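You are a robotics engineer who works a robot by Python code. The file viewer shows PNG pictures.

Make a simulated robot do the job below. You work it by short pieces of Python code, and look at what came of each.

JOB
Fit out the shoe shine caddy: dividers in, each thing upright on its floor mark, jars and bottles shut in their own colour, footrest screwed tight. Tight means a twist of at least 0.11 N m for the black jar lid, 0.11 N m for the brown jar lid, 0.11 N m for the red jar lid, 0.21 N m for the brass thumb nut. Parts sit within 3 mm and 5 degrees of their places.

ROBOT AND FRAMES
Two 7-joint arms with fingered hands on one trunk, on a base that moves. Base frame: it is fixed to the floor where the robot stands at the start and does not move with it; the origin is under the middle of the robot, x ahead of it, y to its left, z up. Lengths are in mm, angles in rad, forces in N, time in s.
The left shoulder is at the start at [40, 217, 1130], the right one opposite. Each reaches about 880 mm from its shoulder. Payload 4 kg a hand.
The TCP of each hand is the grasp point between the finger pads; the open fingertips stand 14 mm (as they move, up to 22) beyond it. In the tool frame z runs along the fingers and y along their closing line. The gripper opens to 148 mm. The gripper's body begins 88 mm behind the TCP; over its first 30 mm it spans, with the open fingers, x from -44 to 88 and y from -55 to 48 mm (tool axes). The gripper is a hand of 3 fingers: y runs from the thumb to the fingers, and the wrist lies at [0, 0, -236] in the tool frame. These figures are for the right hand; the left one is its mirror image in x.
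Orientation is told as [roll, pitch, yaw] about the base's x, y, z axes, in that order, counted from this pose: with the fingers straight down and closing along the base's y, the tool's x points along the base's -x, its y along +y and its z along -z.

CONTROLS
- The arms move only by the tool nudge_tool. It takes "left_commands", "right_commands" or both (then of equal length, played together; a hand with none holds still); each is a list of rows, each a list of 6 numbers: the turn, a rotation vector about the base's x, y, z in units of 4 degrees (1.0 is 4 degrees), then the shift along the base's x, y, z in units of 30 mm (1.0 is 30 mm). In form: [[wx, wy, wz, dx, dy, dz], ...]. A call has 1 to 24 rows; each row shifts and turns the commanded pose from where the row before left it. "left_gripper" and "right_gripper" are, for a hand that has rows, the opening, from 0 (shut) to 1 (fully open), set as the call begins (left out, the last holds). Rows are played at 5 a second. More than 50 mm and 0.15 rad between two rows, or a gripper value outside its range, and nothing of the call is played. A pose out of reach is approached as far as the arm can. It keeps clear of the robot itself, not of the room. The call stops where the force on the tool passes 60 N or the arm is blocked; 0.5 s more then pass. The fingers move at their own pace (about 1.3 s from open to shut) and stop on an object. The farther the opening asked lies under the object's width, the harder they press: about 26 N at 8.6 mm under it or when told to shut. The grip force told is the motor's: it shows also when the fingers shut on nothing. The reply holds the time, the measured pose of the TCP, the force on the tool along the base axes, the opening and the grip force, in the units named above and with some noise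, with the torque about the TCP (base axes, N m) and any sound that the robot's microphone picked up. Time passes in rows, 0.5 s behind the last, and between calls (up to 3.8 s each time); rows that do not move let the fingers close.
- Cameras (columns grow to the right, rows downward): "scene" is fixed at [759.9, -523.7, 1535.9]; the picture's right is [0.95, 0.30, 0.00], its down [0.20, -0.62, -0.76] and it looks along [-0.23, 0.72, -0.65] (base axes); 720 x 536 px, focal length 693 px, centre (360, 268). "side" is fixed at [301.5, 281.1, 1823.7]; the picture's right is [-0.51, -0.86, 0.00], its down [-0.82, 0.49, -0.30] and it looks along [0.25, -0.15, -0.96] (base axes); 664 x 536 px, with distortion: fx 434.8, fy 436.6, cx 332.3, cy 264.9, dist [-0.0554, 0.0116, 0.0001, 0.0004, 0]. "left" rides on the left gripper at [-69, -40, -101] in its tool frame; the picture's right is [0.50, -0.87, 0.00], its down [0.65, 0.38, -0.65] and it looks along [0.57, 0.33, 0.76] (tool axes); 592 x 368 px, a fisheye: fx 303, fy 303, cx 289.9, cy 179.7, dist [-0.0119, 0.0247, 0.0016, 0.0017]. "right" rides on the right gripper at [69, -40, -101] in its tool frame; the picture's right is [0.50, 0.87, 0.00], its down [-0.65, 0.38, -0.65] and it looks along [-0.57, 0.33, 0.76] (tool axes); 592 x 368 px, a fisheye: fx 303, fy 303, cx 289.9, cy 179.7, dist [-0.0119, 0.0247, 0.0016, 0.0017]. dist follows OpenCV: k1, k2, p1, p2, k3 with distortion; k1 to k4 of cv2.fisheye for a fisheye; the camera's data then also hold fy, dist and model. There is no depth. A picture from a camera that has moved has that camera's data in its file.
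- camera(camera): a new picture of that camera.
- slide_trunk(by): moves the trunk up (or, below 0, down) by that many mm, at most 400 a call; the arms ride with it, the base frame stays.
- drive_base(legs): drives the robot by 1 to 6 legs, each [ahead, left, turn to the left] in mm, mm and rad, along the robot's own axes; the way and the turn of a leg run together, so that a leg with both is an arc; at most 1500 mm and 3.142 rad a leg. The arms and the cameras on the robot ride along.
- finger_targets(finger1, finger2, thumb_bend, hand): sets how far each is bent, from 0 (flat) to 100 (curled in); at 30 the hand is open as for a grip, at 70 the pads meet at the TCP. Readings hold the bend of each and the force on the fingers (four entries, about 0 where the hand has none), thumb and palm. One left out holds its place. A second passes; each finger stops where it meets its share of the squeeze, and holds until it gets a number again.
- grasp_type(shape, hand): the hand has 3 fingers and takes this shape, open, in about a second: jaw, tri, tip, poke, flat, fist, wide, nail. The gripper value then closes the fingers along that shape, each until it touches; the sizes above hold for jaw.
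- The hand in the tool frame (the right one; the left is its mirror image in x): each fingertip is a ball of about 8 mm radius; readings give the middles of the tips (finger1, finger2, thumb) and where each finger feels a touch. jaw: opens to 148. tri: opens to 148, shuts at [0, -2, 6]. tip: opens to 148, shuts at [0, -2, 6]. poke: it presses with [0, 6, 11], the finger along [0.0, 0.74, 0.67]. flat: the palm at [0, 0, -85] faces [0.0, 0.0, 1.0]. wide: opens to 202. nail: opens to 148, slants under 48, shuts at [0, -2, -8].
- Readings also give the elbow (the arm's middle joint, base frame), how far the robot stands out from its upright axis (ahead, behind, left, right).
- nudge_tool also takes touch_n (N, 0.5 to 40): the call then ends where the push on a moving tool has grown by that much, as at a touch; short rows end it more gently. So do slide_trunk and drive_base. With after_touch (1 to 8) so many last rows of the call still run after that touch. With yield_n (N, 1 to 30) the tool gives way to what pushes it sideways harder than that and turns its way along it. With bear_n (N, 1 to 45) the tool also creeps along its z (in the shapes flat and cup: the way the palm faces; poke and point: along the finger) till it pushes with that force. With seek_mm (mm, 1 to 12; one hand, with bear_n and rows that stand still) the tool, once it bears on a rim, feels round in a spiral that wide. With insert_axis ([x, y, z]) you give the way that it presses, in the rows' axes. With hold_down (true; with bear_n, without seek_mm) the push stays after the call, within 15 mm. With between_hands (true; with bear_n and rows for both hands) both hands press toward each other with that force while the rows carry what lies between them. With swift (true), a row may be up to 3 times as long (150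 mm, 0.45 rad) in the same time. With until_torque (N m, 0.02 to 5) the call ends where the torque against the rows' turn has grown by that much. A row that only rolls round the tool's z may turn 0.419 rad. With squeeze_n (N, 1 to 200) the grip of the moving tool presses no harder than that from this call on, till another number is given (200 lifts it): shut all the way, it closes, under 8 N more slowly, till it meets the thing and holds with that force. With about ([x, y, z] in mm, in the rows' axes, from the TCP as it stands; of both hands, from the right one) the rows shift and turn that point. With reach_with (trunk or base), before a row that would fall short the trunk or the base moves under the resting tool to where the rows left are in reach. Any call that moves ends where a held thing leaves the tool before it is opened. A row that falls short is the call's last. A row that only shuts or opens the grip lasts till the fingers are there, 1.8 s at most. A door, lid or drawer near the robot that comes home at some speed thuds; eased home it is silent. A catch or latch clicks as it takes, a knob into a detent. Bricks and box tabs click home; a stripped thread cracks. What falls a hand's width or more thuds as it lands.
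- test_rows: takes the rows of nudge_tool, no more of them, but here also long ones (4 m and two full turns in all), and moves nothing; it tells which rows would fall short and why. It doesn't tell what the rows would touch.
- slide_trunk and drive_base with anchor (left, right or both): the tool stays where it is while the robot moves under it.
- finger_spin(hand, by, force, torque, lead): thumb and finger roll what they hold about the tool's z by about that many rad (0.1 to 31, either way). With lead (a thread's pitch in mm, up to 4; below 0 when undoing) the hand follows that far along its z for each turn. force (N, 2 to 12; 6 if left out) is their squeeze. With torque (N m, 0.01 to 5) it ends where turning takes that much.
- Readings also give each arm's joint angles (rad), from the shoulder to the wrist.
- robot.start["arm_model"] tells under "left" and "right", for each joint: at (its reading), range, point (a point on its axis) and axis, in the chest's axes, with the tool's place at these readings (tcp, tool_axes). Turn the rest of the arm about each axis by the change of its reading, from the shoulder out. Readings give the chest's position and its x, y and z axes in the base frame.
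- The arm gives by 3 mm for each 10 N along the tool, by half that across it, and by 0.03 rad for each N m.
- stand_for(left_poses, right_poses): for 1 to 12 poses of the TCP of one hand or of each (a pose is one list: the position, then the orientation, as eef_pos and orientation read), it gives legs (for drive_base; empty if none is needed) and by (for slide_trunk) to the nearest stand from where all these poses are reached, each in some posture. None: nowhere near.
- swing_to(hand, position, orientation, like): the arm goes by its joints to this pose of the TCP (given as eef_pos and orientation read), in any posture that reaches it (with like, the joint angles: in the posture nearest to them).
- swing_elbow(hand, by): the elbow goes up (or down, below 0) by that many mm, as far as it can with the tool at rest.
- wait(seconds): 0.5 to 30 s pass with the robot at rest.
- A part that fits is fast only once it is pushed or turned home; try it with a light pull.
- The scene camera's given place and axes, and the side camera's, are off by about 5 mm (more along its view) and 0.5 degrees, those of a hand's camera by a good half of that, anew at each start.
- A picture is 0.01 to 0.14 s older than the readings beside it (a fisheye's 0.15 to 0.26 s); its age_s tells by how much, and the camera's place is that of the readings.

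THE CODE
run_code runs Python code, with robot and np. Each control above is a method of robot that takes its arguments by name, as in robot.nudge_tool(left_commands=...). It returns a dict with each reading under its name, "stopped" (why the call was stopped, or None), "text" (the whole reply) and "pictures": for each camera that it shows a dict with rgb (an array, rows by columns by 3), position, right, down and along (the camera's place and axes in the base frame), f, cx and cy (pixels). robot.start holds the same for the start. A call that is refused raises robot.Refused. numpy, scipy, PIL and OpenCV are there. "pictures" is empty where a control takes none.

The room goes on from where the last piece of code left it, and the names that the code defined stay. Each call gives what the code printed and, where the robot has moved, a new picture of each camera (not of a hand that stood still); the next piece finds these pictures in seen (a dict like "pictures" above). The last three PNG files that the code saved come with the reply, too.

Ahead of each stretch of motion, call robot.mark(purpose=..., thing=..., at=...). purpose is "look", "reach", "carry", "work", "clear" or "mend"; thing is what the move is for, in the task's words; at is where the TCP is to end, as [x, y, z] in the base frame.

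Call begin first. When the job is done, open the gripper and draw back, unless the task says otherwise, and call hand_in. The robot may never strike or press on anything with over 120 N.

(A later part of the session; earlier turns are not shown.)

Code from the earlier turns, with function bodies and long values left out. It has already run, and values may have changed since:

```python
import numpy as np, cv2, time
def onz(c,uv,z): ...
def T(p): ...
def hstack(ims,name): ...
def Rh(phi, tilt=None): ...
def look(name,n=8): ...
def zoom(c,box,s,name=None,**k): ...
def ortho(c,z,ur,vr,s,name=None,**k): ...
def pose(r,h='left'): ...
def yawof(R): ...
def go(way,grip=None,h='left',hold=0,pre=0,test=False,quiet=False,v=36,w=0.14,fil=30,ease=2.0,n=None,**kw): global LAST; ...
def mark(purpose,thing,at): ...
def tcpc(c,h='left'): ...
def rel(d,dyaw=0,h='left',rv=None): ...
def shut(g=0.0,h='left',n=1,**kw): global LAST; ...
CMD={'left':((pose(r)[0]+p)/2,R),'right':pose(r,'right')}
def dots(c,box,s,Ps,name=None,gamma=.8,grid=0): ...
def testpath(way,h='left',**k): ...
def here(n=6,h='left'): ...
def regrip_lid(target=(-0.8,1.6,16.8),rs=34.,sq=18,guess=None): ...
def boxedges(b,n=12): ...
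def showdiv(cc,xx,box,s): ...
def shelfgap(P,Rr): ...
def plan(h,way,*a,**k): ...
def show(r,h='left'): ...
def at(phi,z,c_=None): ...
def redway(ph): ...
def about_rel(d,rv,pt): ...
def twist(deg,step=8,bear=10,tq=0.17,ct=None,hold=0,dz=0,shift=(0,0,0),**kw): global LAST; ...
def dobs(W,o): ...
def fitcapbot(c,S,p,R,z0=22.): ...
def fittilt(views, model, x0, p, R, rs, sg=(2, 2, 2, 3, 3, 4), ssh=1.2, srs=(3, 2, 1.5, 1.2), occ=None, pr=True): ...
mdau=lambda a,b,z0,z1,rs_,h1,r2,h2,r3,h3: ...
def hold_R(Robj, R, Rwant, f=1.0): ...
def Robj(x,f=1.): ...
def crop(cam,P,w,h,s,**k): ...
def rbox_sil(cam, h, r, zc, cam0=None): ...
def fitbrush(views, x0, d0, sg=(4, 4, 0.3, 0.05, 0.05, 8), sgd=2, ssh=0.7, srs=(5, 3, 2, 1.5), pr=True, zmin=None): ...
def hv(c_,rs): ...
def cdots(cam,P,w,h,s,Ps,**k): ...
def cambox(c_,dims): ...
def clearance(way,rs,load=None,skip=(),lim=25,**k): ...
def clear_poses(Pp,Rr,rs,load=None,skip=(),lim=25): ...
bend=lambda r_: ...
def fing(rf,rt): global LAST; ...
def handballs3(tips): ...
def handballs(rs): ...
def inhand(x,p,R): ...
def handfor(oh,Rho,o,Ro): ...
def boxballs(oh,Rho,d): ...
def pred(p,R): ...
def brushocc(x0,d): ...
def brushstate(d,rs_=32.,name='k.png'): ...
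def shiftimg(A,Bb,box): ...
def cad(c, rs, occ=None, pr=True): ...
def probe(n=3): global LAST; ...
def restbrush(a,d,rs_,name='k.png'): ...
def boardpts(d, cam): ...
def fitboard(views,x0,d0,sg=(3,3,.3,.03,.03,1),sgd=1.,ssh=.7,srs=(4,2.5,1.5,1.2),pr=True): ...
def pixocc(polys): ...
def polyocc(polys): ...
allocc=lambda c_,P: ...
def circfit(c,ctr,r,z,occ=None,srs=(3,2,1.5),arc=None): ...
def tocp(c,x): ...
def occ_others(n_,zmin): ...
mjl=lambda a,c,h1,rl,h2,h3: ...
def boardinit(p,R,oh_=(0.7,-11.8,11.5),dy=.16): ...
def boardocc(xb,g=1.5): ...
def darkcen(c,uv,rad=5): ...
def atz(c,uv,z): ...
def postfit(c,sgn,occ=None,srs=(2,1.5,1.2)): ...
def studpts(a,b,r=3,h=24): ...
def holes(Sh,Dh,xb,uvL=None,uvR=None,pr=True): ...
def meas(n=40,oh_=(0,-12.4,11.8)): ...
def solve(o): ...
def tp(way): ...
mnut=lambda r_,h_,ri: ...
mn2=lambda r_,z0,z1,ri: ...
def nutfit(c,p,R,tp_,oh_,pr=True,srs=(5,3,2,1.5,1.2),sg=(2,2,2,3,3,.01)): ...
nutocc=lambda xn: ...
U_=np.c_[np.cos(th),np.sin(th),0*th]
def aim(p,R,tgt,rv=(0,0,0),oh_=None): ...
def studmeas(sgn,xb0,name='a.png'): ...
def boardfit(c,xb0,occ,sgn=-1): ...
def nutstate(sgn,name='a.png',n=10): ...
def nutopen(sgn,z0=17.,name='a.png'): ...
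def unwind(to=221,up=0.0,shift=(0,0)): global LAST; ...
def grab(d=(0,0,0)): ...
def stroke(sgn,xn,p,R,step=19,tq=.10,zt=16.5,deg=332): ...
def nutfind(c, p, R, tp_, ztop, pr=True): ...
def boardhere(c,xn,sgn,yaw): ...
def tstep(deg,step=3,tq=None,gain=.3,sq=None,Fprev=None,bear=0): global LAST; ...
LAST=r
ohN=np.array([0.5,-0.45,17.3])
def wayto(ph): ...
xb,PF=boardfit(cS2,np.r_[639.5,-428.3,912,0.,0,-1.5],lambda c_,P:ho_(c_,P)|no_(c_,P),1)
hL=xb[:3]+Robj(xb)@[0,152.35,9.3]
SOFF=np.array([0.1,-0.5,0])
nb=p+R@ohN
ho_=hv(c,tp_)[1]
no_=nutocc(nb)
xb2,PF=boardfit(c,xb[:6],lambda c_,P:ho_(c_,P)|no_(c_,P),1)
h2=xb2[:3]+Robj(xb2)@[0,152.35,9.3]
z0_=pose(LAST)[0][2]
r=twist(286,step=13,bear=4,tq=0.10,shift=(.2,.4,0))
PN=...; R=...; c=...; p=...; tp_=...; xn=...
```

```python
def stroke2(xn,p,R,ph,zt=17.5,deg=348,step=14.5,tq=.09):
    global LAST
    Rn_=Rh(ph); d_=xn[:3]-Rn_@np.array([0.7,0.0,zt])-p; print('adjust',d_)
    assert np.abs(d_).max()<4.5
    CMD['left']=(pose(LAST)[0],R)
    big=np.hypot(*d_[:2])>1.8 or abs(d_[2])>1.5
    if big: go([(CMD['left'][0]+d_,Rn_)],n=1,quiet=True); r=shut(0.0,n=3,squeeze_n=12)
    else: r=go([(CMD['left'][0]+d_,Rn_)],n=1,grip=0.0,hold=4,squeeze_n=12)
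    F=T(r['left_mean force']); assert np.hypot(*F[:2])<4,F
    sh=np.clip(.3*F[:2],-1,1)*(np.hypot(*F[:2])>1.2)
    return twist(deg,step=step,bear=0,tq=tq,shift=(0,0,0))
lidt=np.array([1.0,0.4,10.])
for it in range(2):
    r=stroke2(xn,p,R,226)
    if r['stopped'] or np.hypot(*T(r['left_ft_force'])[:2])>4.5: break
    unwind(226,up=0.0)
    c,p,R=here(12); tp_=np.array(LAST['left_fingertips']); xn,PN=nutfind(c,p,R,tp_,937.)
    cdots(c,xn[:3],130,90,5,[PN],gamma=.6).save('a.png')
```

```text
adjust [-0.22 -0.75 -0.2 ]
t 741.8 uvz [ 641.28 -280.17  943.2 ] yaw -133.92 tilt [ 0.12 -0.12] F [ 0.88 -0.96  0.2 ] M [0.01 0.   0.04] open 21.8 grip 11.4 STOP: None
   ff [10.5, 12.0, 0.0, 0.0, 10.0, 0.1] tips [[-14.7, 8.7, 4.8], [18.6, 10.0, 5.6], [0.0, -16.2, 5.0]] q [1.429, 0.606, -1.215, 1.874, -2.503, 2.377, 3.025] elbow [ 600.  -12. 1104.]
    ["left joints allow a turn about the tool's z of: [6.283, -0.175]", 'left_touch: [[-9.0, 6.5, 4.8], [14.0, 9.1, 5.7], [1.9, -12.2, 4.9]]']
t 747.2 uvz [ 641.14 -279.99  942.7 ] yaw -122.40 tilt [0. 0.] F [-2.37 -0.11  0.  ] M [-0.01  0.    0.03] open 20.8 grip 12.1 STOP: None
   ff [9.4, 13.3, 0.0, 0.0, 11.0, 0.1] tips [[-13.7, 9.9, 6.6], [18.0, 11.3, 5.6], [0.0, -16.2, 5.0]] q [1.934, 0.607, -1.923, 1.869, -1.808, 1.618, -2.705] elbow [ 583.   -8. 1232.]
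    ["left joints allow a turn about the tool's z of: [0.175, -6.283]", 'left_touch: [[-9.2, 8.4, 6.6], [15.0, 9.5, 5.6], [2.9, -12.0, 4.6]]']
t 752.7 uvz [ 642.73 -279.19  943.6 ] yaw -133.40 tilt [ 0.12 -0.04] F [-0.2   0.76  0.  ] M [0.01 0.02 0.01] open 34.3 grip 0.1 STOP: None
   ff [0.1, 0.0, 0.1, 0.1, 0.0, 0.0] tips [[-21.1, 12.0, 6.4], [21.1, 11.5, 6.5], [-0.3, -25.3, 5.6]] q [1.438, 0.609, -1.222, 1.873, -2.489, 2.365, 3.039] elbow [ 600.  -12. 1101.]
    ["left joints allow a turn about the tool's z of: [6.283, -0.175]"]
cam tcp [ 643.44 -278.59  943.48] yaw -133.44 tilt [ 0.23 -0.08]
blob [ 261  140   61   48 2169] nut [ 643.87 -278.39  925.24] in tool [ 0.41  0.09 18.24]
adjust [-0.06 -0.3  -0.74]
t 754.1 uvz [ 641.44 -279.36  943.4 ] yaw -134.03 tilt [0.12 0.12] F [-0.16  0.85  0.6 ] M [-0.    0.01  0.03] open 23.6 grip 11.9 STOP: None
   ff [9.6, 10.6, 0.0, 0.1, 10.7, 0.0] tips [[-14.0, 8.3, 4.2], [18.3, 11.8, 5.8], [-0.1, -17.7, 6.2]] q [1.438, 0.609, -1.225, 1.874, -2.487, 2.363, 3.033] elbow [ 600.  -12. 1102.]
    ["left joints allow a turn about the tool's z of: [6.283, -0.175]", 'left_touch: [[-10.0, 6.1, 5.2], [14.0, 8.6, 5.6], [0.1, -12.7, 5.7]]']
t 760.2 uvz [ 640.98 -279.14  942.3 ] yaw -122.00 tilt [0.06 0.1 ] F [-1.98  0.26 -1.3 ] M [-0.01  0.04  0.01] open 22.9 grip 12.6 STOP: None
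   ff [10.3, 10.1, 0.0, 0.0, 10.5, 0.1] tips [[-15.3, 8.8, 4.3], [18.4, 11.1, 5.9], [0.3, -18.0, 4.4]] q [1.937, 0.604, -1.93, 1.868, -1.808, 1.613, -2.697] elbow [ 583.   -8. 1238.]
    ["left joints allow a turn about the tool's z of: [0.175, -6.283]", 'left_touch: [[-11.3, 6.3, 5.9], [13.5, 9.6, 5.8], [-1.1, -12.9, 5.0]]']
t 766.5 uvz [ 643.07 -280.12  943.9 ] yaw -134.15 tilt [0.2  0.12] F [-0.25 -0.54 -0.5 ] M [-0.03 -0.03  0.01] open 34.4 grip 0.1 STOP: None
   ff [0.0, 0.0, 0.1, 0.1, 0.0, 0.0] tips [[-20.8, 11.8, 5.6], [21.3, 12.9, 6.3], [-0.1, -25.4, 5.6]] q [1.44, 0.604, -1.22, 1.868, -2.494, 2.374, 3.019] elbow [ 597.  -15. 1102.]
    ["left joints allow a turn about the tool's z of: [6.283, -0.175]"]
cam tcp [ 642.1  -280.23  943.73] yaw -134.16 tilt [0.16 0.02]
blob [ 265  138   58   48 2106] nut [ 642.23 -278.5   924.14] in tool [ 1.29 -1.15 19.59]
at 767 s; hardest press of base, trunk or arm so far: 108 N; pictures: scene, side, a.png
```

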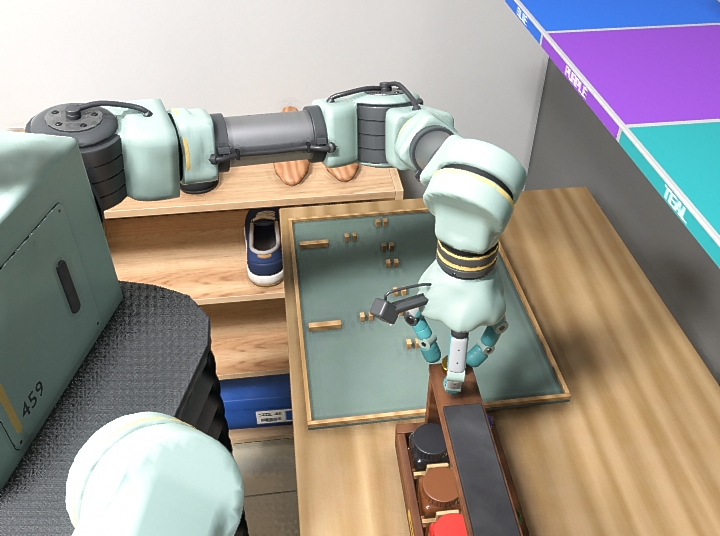

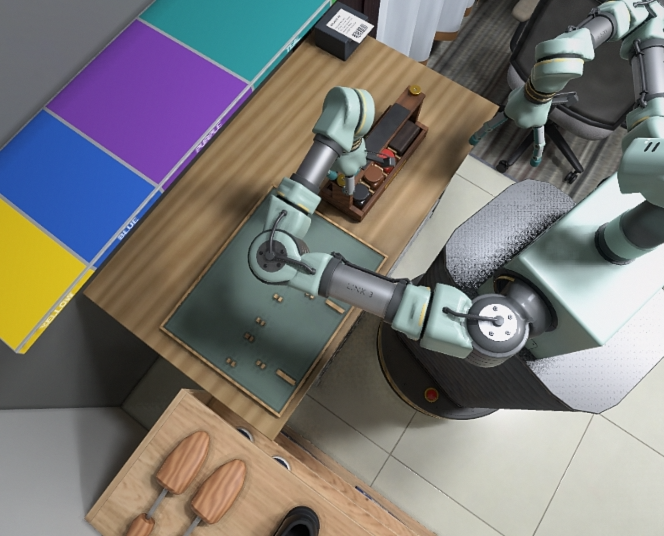

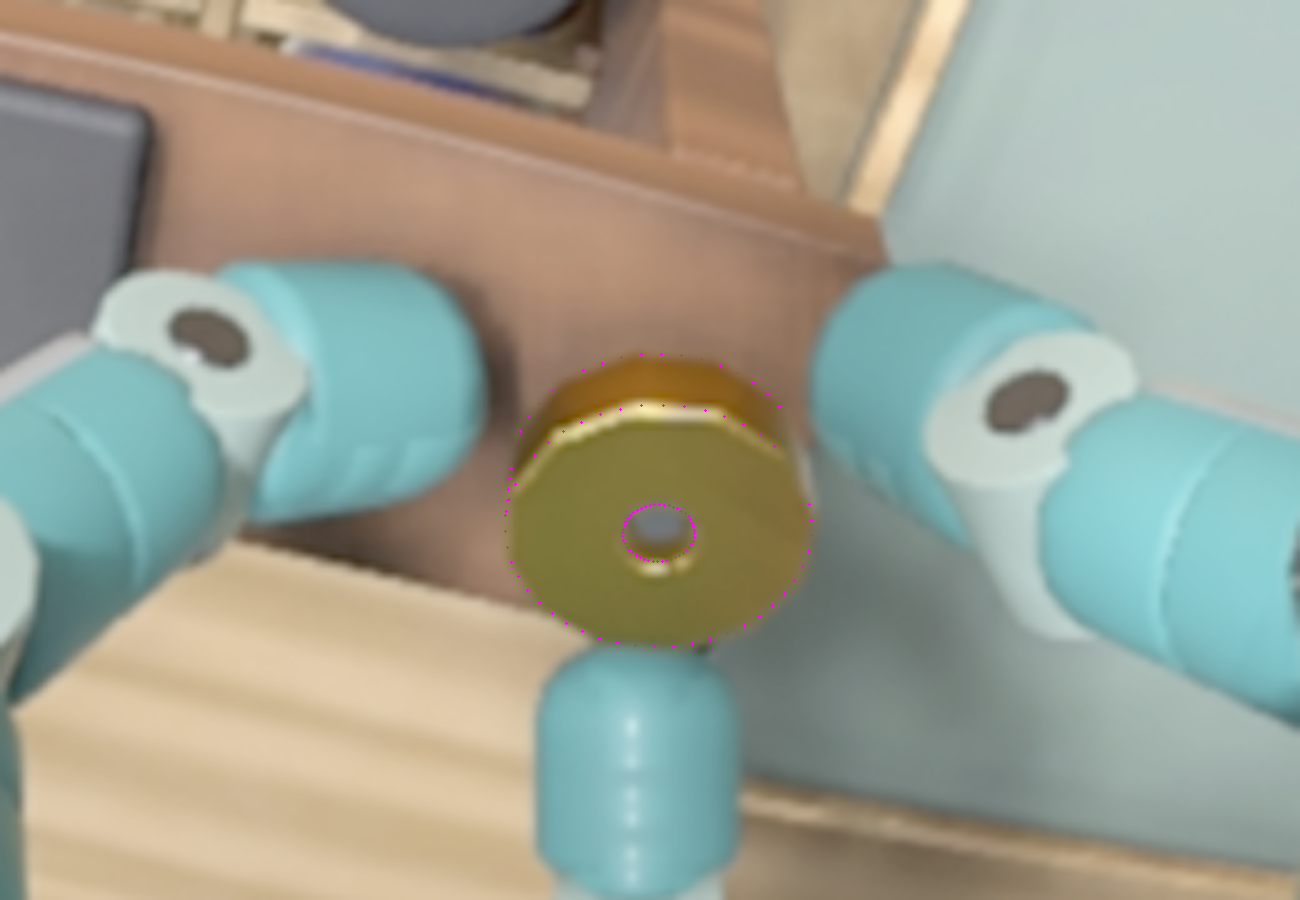

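```python
r=stroke2(xn,p,R,226,zt=18.4)
if not r['stopped']:
    unwind(215,up=0.0)
    c,p,R=here(12); tp_=np.array(LAST['left_fingertips']); xn,PN=nutfind(c,p,R,tp_,935.5)
    cdots(c,xn[:3],130,90,5,[PN],gamma=.6).save('a.png')
```

```text
adjust [-0.36  1.23 -1.18]
t 767.9 uvz [ 641.46 -278.6   941.4 ] yaw -134.26 tilt [-0.29  0.12] F [ 1.61  0.13 -0.2 ] M [ 0.05 -0.   -0.02] open 23.6 grip 8.3 STOP: None
   ff [6.5, 7.9, 0.0, 0.0, 6.3, 0.0] tips [[-16.2, 9.0, 5.4], [17.9, 10.5, 5.3], [0.1, -17.8, 4.6]] q [1.436, 0.606, -1.222, 1.866, -2.489, 2.374, 3.016] elbow [ 599.  -11. 1100.]
    ["left joints allow a turn about the tool's z of: [6.283, -0.175]", 'left_touch: [[-11.0, 6.8, 4.8], [14.1, 7.1, 5.2], [-0.1, -12.2, 5.2]]']
t 773.3 uvz [ 641.67 -279.57  941.5 ] yaw -122.12 tilt [-0.04  0.16] F [-1.26 -1.51  0.4 ] M [ 0.   -0.02  0.01] open 23.3 grip 7.9 STOP: None
   ff [9.4, 10.8, 0.0, 0.0, 9.7, 0.1] tips [[-15.1, 9.8, 5.6], [18.2, 10.0, 5.8], [-0.2, -16.1, 5.7]] q [1.934, 0.602, -1.937, 1.869, -1.806, 1.602, -2.693] elbow [ 584.  -10. 1236.]
    ["left joints allow a turn about the tool's z of: [0.175, -6.283]", 'left_touch: [[-10.4, 8.4, 4.8], [13.6, 6.6, 6.1], [1.2, -12.4, 4.8]]']
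t 778.6 uvz [ 641.67 -279.57  942.1 ] yaw -144.98 tilt [-0.35 -0.1 ] F [-0.06  0.58  0.8 ] M [-0.01 -0.02  0.  ] open 34.7 grip 0.1 STOP: None
   ff [0.0, 0.1, 0.1, 0.0, 0.1, 0.0] tips [[-21.1, 12.2, 6.2], [21.1, 12.5, 5.9], [0.1, -24.8, 5.3]] q [1.466, 0.616, -1.262, 1.866, -2.429, 2.311, 2.871] elbow [ 597.  -10. 1105.]
    ["left joints allow a turn about the tool's z of: [6.109, -0.349]"]
cam tcp [ 642.09 -277.22  942.15] yaw -144.86 tilt [-0.4  -0.05]
blob [ 264  140   63   48 2281] nut [ 642.69 -275.84  923.82] in tool [ 1.39 -0.72 18.32]
at 779 s; hardest press of base, trunk or arm so far: 108 N; pictures: scene, left, side, a.png
```

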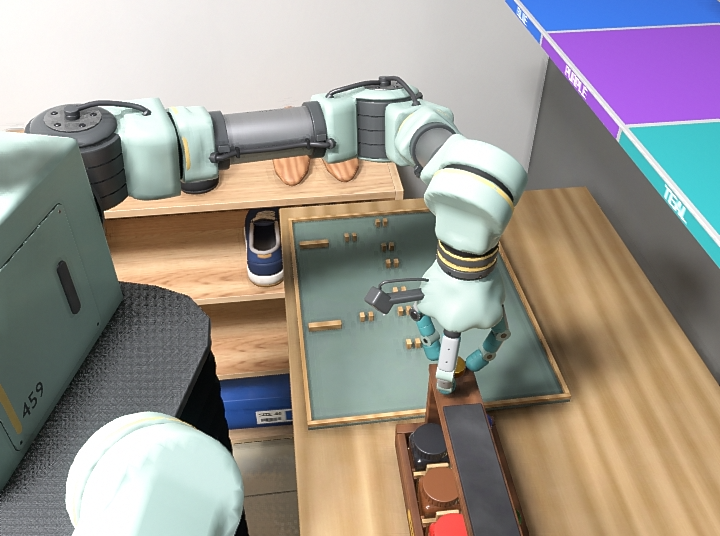

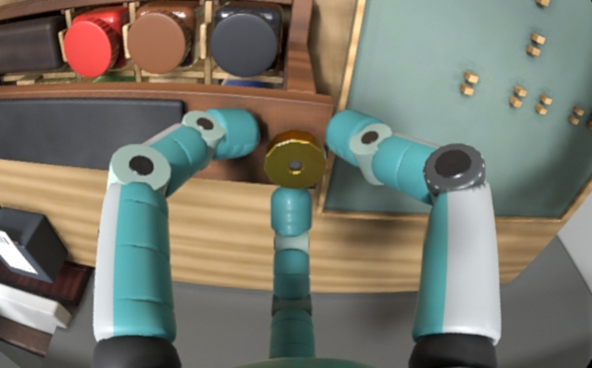

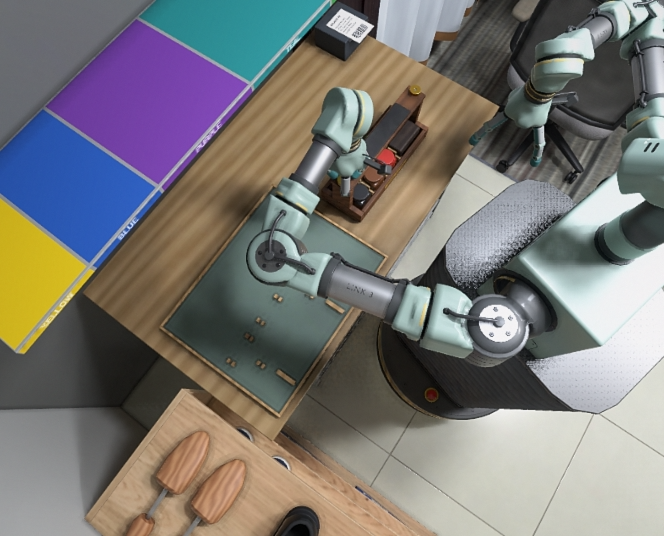

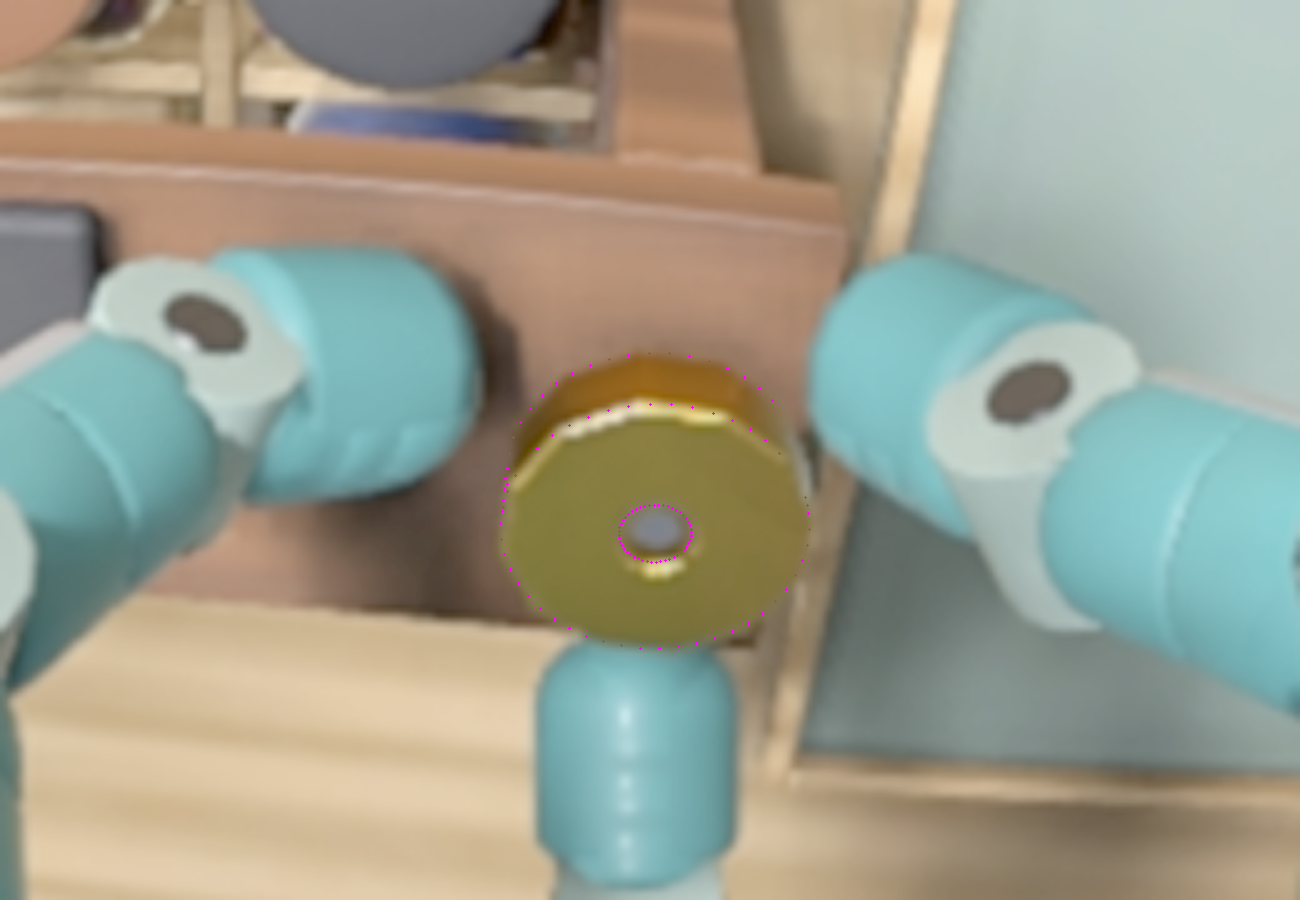

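```python
r=stroke2(xn,p,R,215,zt=18.6,deg=190,step=8,tq=.08)
if not r['stopped']: r=twist(120,step=6,bear=0,tq=.08)
cT0=look('left',8); zoom(cT0,(200,90,400,230),6,gamma=.6).save('a.png')
```

```text
adjust [0.02 0.97 0.27]
t 779.9 uvz [ 641.12 -277.44  942.8 ] yaw -144.92 tilt [ 0.19 -0.07] F [0.56 0.73 0.  ] M [-0.01 -0.03  0.03] open 25.1 grip 8.5 STOP: None
   ff [7.9, 7.4, 0.1, 0.1, 6.9, 0.0] tips [[-15.5, 8.9, 5.1], [18.4, 9.4, 5.4], [-0.1, -19.0, 5.3]] q [1.466, 0.62, -1.264, 1.873, -2.433, 2.309, 2.873] elbow [ 597.   -9. 1110.]
    ["left joints allow a turn about the tool's z of: [6.109, -0.349]", 'left_touch: [[-11.0, 5.4, 4.6], [11.4, 8.0, 5.2], [-1.3, -13.1, 5.0]]']
t 783.5 uvz [ 645.18 -277.02  941.9 ] yaw 105.12 tilt [ 0.1  -0.39] F [ 1.77 -2.59 -0.8 ] M [-0.01 -0.    0.11] open 24.1 grip 12.4 STOP: stopped in row 15 (left hand): the torque grew by the amount asked; the commanded pose is now the measured one
   ff [11.2, 12.0, 0.0, 0.0, 10.0, 0.0] tips [[-15.6, 8.3, 5.2], [18.4, 9.4, 5.4], [0.1, -17.5, 4.6]] q [1.669, 0.653, -1.552, 1.871, -2.128, 1.972, 1.138] elbow [ 593.    3. 1165.]
    ["left joints allow a turn about the tool's z of: [4.189, -2.269]", 'left_touch: [[-10.5, 5.3, 6.2], [13.4, 7.5, 5.1], [-0.5, -12.7, 5.5]]']
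at 783 s; hardest press of base, trunk or arm so far: 108 N; pictures: scene, left, side, a.png
```

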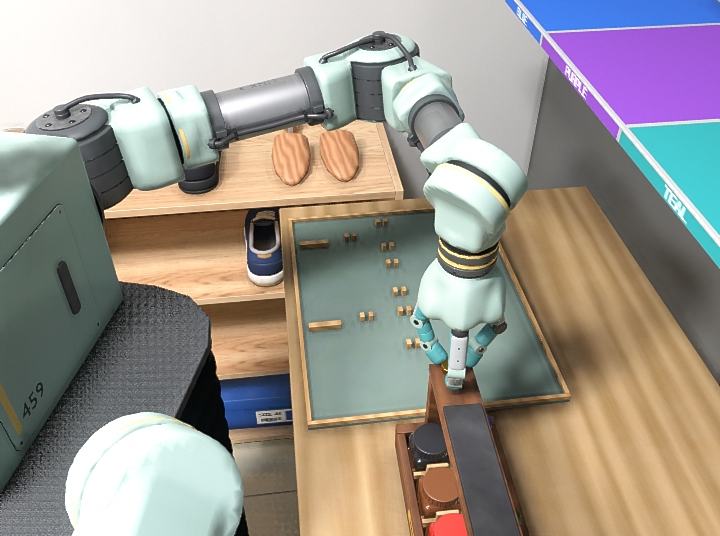

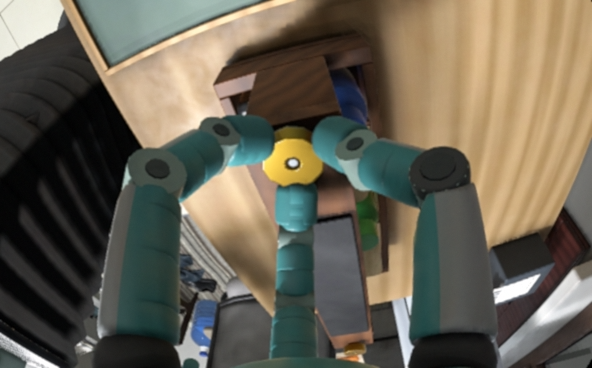

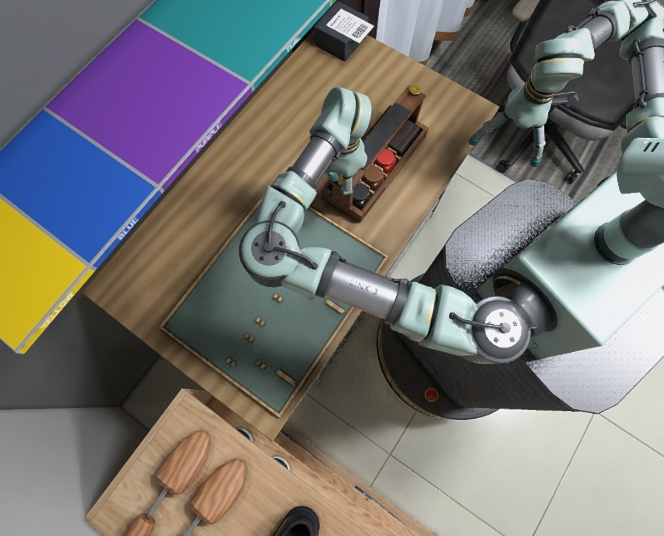

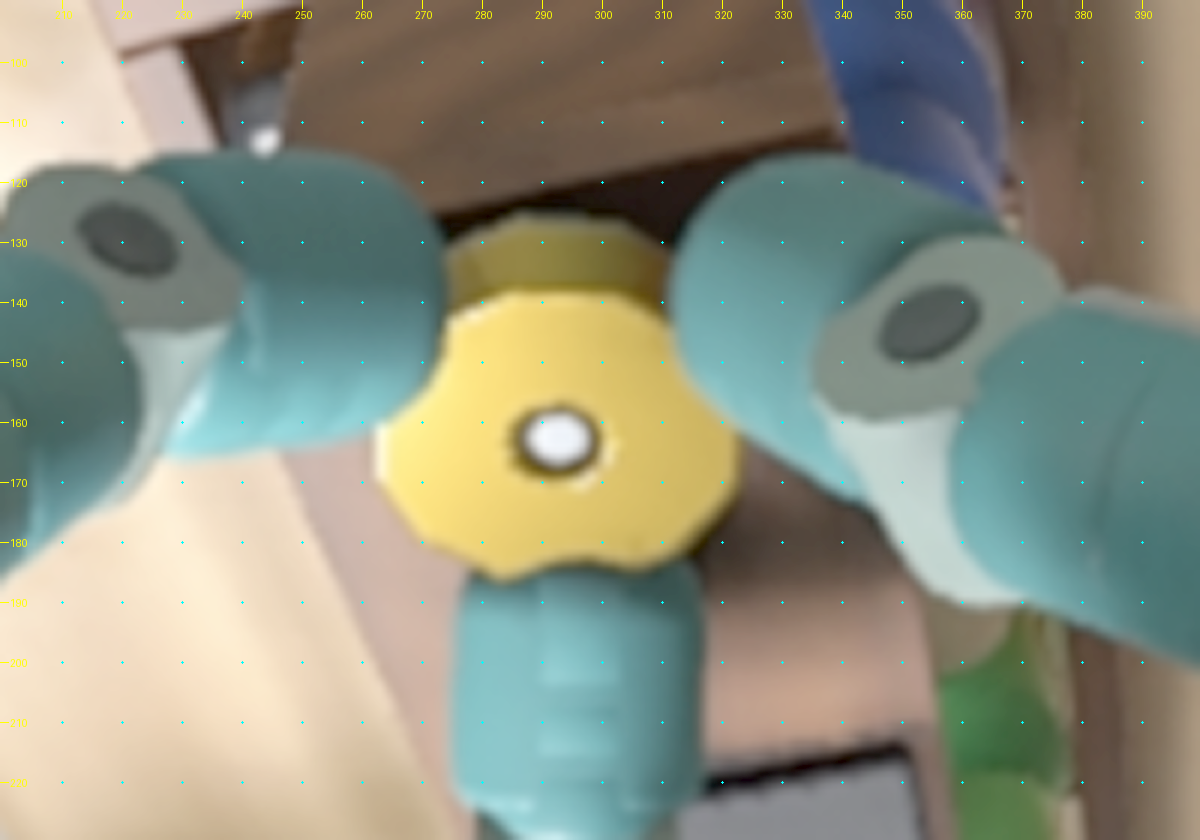

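```python
r=tstep(7,step=3.5,tq=.14,sq=17)
for it in range(4):
    mz=T(r['left_wrist_torque'])[2]
    if mz>=.285: break
    r=tstep(float(np.clip((.31-mz)/.011,3,9)),step=3,tq=max(.31-mz,.06))
r=robot.wait(seconds=0.5); LAST=r; print(T(r['left_mean force']),T(r['left_wrist_torque']),r['left_touch'],r['left_finger forces'])
c2_=look('left',8); hstack([zoom(cT0,(230,100,370,220),5,gamma=.8),zoom(c2_,(230,100,370,220),5,gamma=.8)],'a.png')
```

```text
yaw 98.4 p [ 645.5 -277.5  941.7] F [ 0.2  0.1 -0.1] M [0.01 0.02 0.14] ff [16.3, 14.5, 13.5] tips [[-15.6, 8.3, 5.2], [17.4, 8.0, 5.4], [0.1, -17.5, 4.6]] touch [[-11.2, 6.2, 5.1], [12.0, 6.9, 4.8], [-1.7, -12.8, 5.2]]  []
yaw 89.5 p [ 645.39 -278.22  942.5 ] F [-0.5 -1.  -0. ] M [0.01 0.02 0.22] ff [16.3, 15.9, 12.5] tips [[-15.6, 9.5, 4.5], [17.4, 8.0, 5.4], [0.1, -17.5, 4.6]] touch [[-12.3, 6.1, 4.5], [13.3, 8.1, 5.2], [-1.5, -12.9, 5.1]]  []
yaw 81.1 p [ 645.39 -278.44  942.6 ] F [-0.3 -1.6  0. ] M [0.02 0.   0.26] ff [17.0, 16.4, 12.3] tips [[-15.6, 9.5, 4.5], [18.0, 7.1, 5.3], [0.1, -17.5, 4.6]] touch [[-11.1, 6.5, 5.1], [13.4, 6.6, 4.2], [-1.6, -12.4, 5.4]]  []
yaw 76.9 p [ 644.91 -277.11  942.2 ] F [-1.2 -0.3 -0.5] M [0.01 0.02 0.29] ff [17.4, 13.8, 12.3] tips [[-16.0, 8.9, 5.6], [17.1, 9.1, 6.2], [0.1, -17.5, 4.6]] touch [[-12.1, 5.6, 5.4], [13.2, 7.0, 6.6], [0.1, -11.5, 4.6]]  []
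[-1.71  0.4  -0.36] [ 0.04 -0.01  0.2 ] [[-11.6, 5.8, 5.8], [10.1, 8.1, 4.5], [0.6, -13.5, 4.1]] [15.6, 9.3, 0.0, 0.0, 14.5, 0.0]
at 789 s; hardest press of base, trunk or arm so far: 108 N; pictures: scene, left, side, a.png
```

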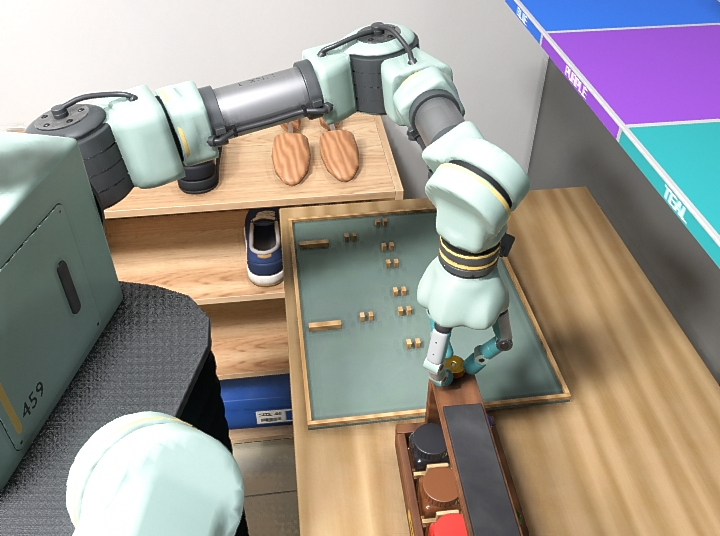

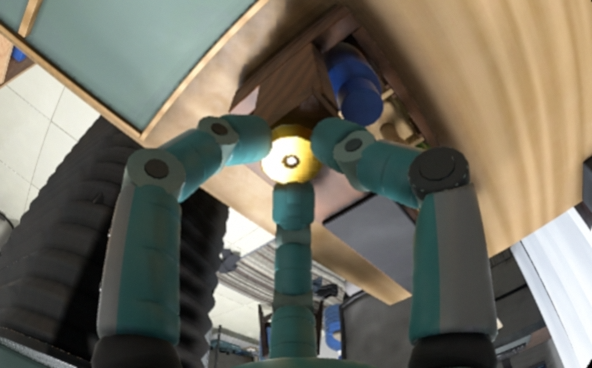

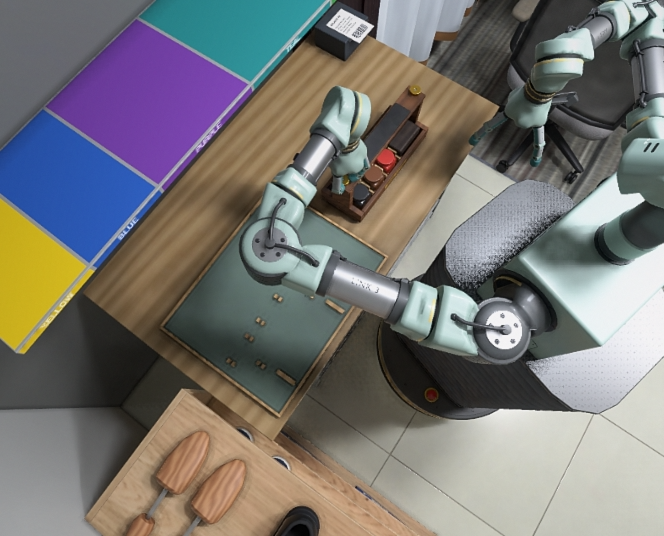

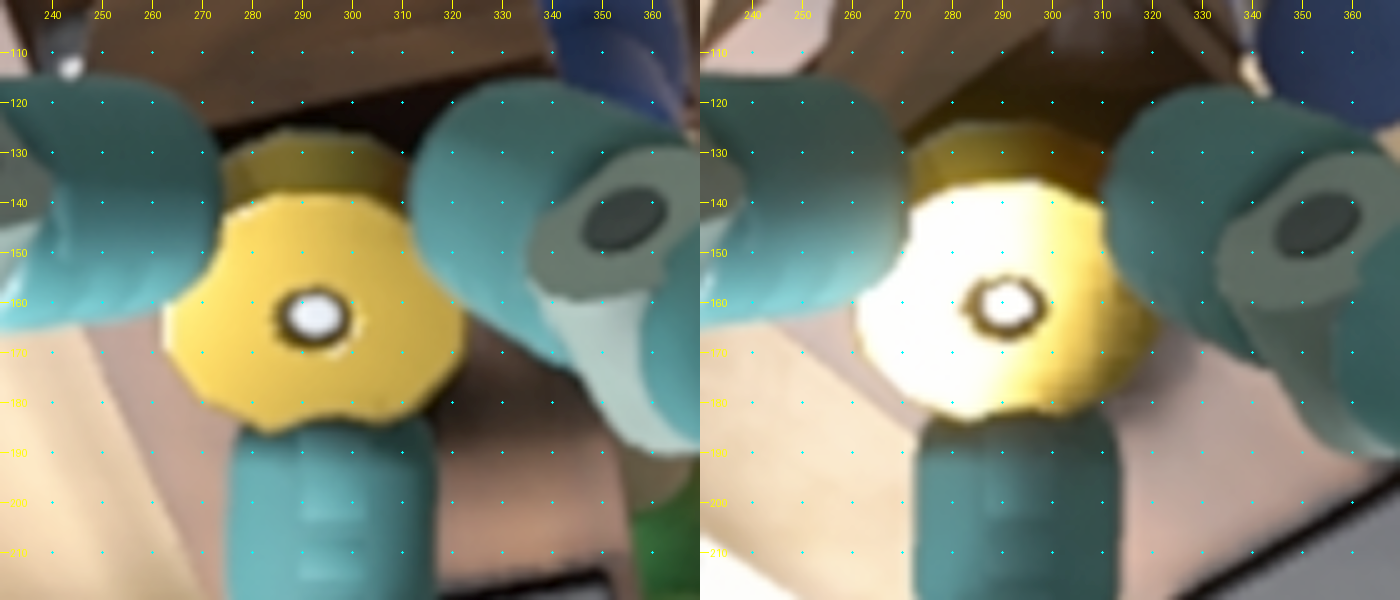

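```python
r=tstep(6,step=2,tq=.11,sq=23)
if T(r['left_wrist_torque'])[2]<.275: r=tstep(4,step=2,tq=.06)
r=robot.wait(seconds=0.5); LAST=r; print(T(r['left_mean force']),T(r['left_wrist_torque']),r['left_touch'],r['left_finger forces'],[l for l in r['text'].split('\n') if 'sound' in l])
c3_=look('left',8); hstack([zoom(c2_,(230,100,370,220),5,gamma=1.2),zoom(c3_,(230,100,370,220),5,gamma=1.2)],'a.png')
```

```text
yaw 71.0 p [ 642.31 -275.13  942.9 ] F [-3.5  5.3 -0.2] M [-0.08 -0.02  0.17] ff [19.8, 16.7, 23.9] tips [[-12.1, 8.9, 5.1], [14.1, 12.1, 4.5], [0.1, -18.1, 5.2]] touch [[-9.8, 5.0, 4.5], [9.3, 8.1, 4.2], [0.2, -14.3, 4.7]]  []
yaw 66.5 p [ 641.92 -274.06  941.6 ] F [-2.4  5.1  0. ] M [-0.07 -0.03  0.18] ff [18.5, 16.3, 25.7] tips [[-12.3, 8.1, 4.9], [15.5, 9.4, 5.0], [0.4, -19.3, 4.7]] touch [[-9.0, 4.3, 4.9], [11.4, 5.8, 5.1], [1.5, -16.0, 4.5]]  []
[-2.41  4.91  0.19] [-0.07 -0.01  0.17] [[-7.9, 3.6, 4.3], [11.1, 5.5, 5.2], [0.9, -16.1, 5.4]] [18.1, 16.0, 0.0, 0.0, 25.9, 0.0] []
at 793 s; hardest press of base, trunk or arm so far: 108 N; pictures: scene, left, side, a.png
```

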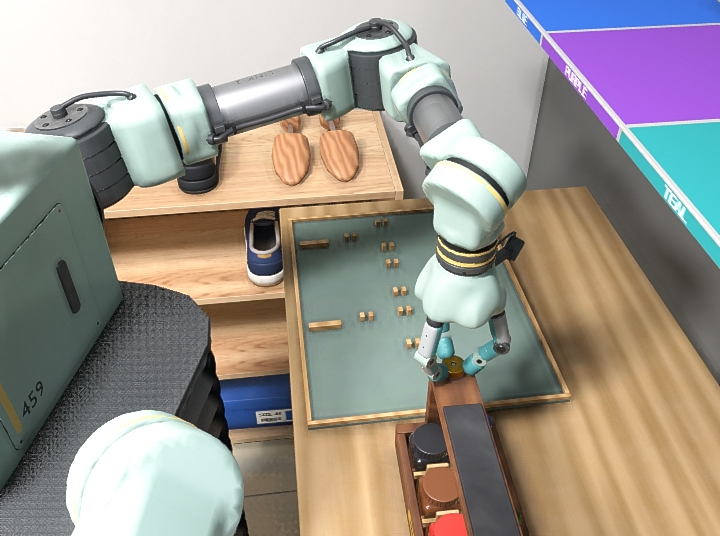

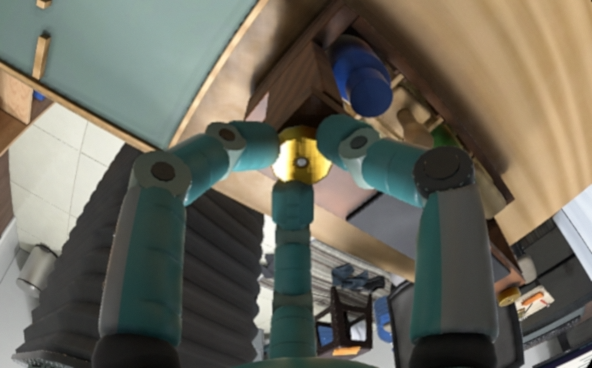

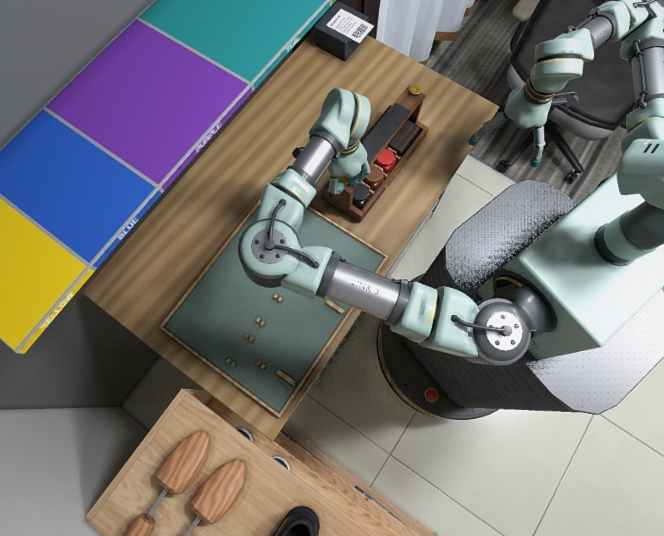

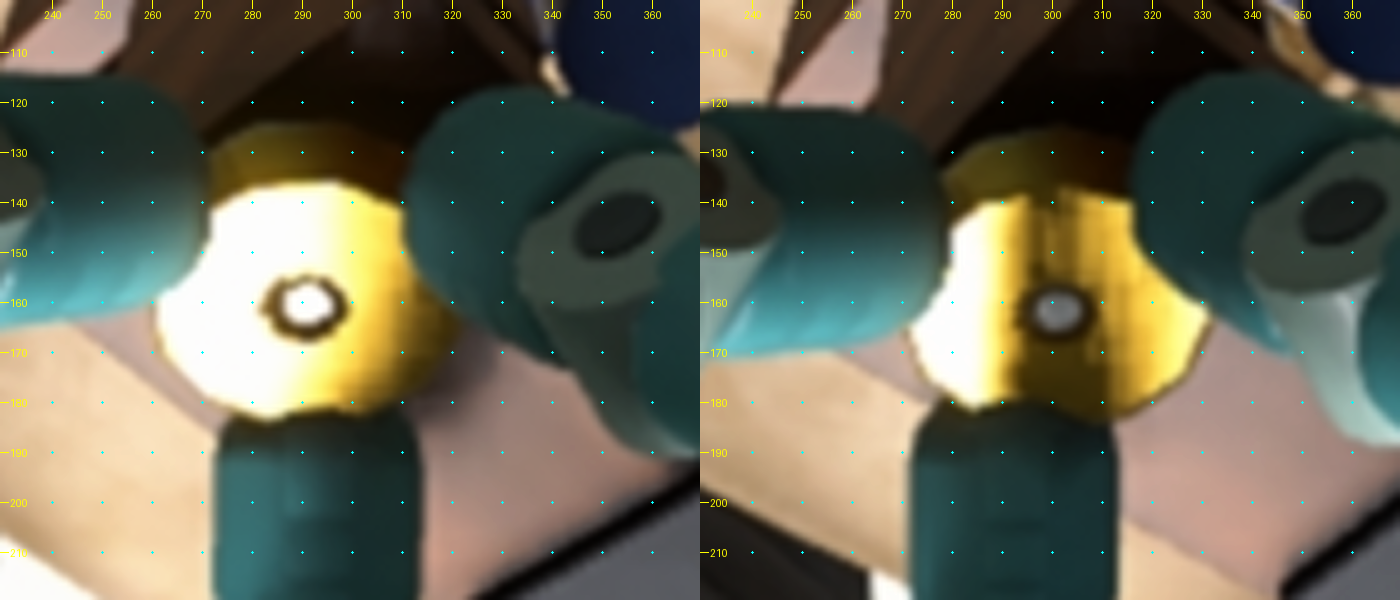

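```python
print(LAST['text'].split('chest axes')[-1])
def nutortho(c_,uv,s=14):
    p_,R_=tcpc(c_); zt=p_[2]-7.; ct=T(onz(c_,uv,zt))
    return ortho(c_,zt,(ct[0]-18,ct[0]+18),(ct[1]-18,ct[1]+18),s,gamma=.55),ct
ims=[]
for c_,uv in ((cT0,(292.5,163)),(c2_,(290.7,160.7)),(c3_,(300.7,161.8))):
    im,ct=nutortho(c_,uv); ims.append(im); print(ct,yawof(tcpc(c_)[1]))
hstack(ims,'a.png')
Sq2=look('scene',30); zoom(Sq2,(425,345,485,395),16,gamma=.7).save('b.png')
```

```text
: [[0.9909, 0.1344, -0.0038], [-0.1344, 0.9909, -0.0005], [0.0037, 0.001, 1.0]]
hardest press of base, trunk or arm so far: 108 N
stops so far: 1
[ 644.83 -277.86  933.55] 105.09793679840928
[ 643.69 -277.99  934.91] 76.85727899974316
[ 643.96 -277.12  935.24] 66.6194162885459
at 793 s; hardest press of base, trunk or arm so far: 108 N; pictures: a.png, b.png
```

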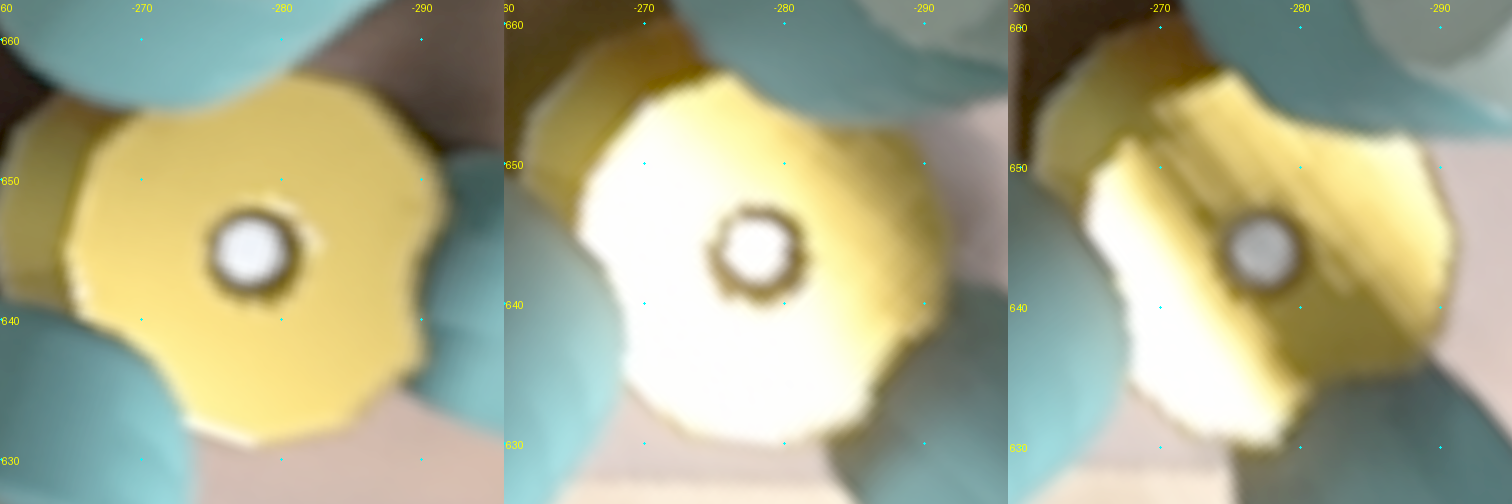

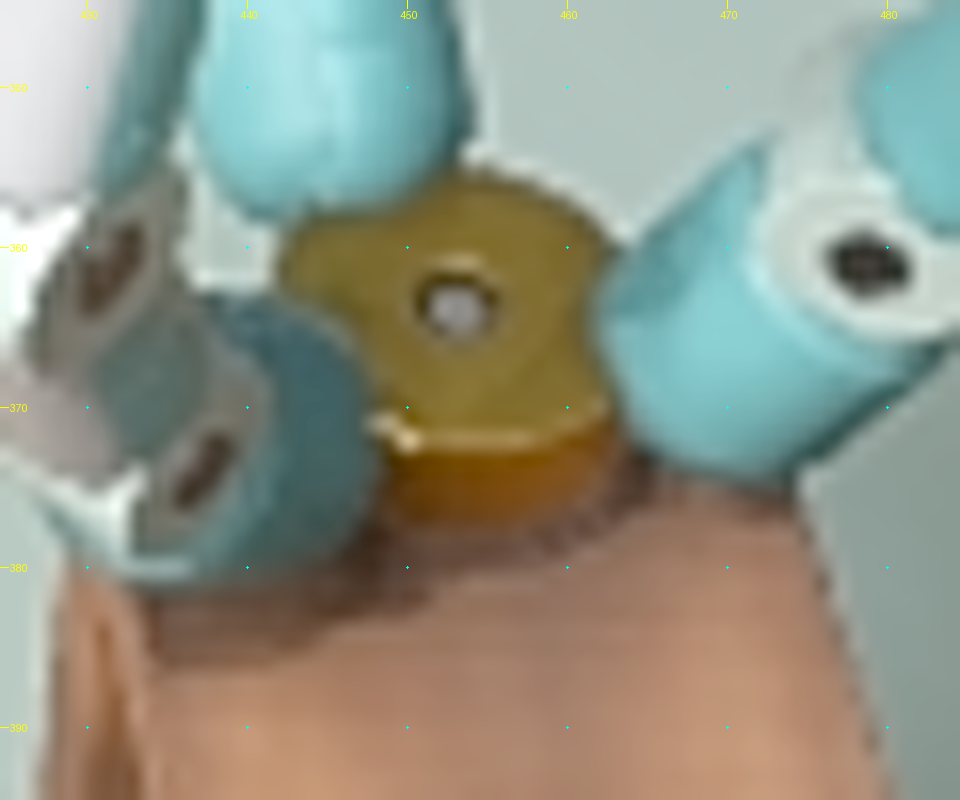

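```python
mark('clear','footrest',[560,-110,1000])
r=shut((2*29-16)/148,squeeze_n=200); CMD['left']=pose(r)
assert LAST['left_gripper_width']>34
way=[rel([0,0,30]),(np.array([615,-215,995.]),Rh(75)),(np.array([560,-110,1000.]),Rh(85))]
testpath(way)
go(way,grip=1.0,fil=25,hold=3)
Sf=look('scene',40); Df=look('side',60); Rf=look('right',30); Lf=look('left',20)
zoom(Sf,(385,345,545,536),5,gamma=.7).save('a.png')
zoom(Df,(310,75,440,230),7,gamma=.6).save('b.png')
hstack([zoom(Rf,(130,140,360,340),4,gamma=.6),zoom(Lf,(200,150,450,350),4,gamma=.6)],'c.png')
```

```text
t 795.5 uvz [ 642.5 -274.   940.9] yaw 66.50 tilt [-0.24 -0.4 ] F [-0.5   0.12  0.3 ] M [-0.   -0.01  0.  ] open 42.9 grip 0.0 STOP: None
   ff [0.0, 0.0, 0.1, 0.0, 0.0, 0.0] tips [[-24.9, 14.3, 6.2], [24.0, 13.5, 4.5], [-0.5, -29.1, 5.8]] q [1.726, 0.656, -1.637, 1.873, -2.049, 1.887, 0.501] elbow [ 597.    5. 1175.]
    ["left joints allow a turn about the tool's z of: [3.491, -2.967]"]
2 every row is in reach
t 797.7 uvz [ 559.98 -112.83 1001.1 ] yaw 84.78 tilt [0.01 0.06] F [ 0.31 -0.04  0.  ] M [0.03 0.01 0.  ] open 147.0 grip 0.0 STOP: None
   ff [0.0, 0.0, 0.0, 0.1, 0.0, 0.0] tips [[-71.3, 41.4, 6.5], [71.5, 40.2, 6.1], [-0.3, -82.6, 5.8]] q [1.916, 1.138, -1.58, 2.286, -1.984, 2.105, 0.658] elbow [ 499.  158. 1194.]
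    ["left joints allow a turn about the tool's z of: [3.665, -2.793]"]
at 798 s; hardest press of base, trunk or arm so far: 108 N; pictures: scene, left, side, a.png, b.png, c.png
```

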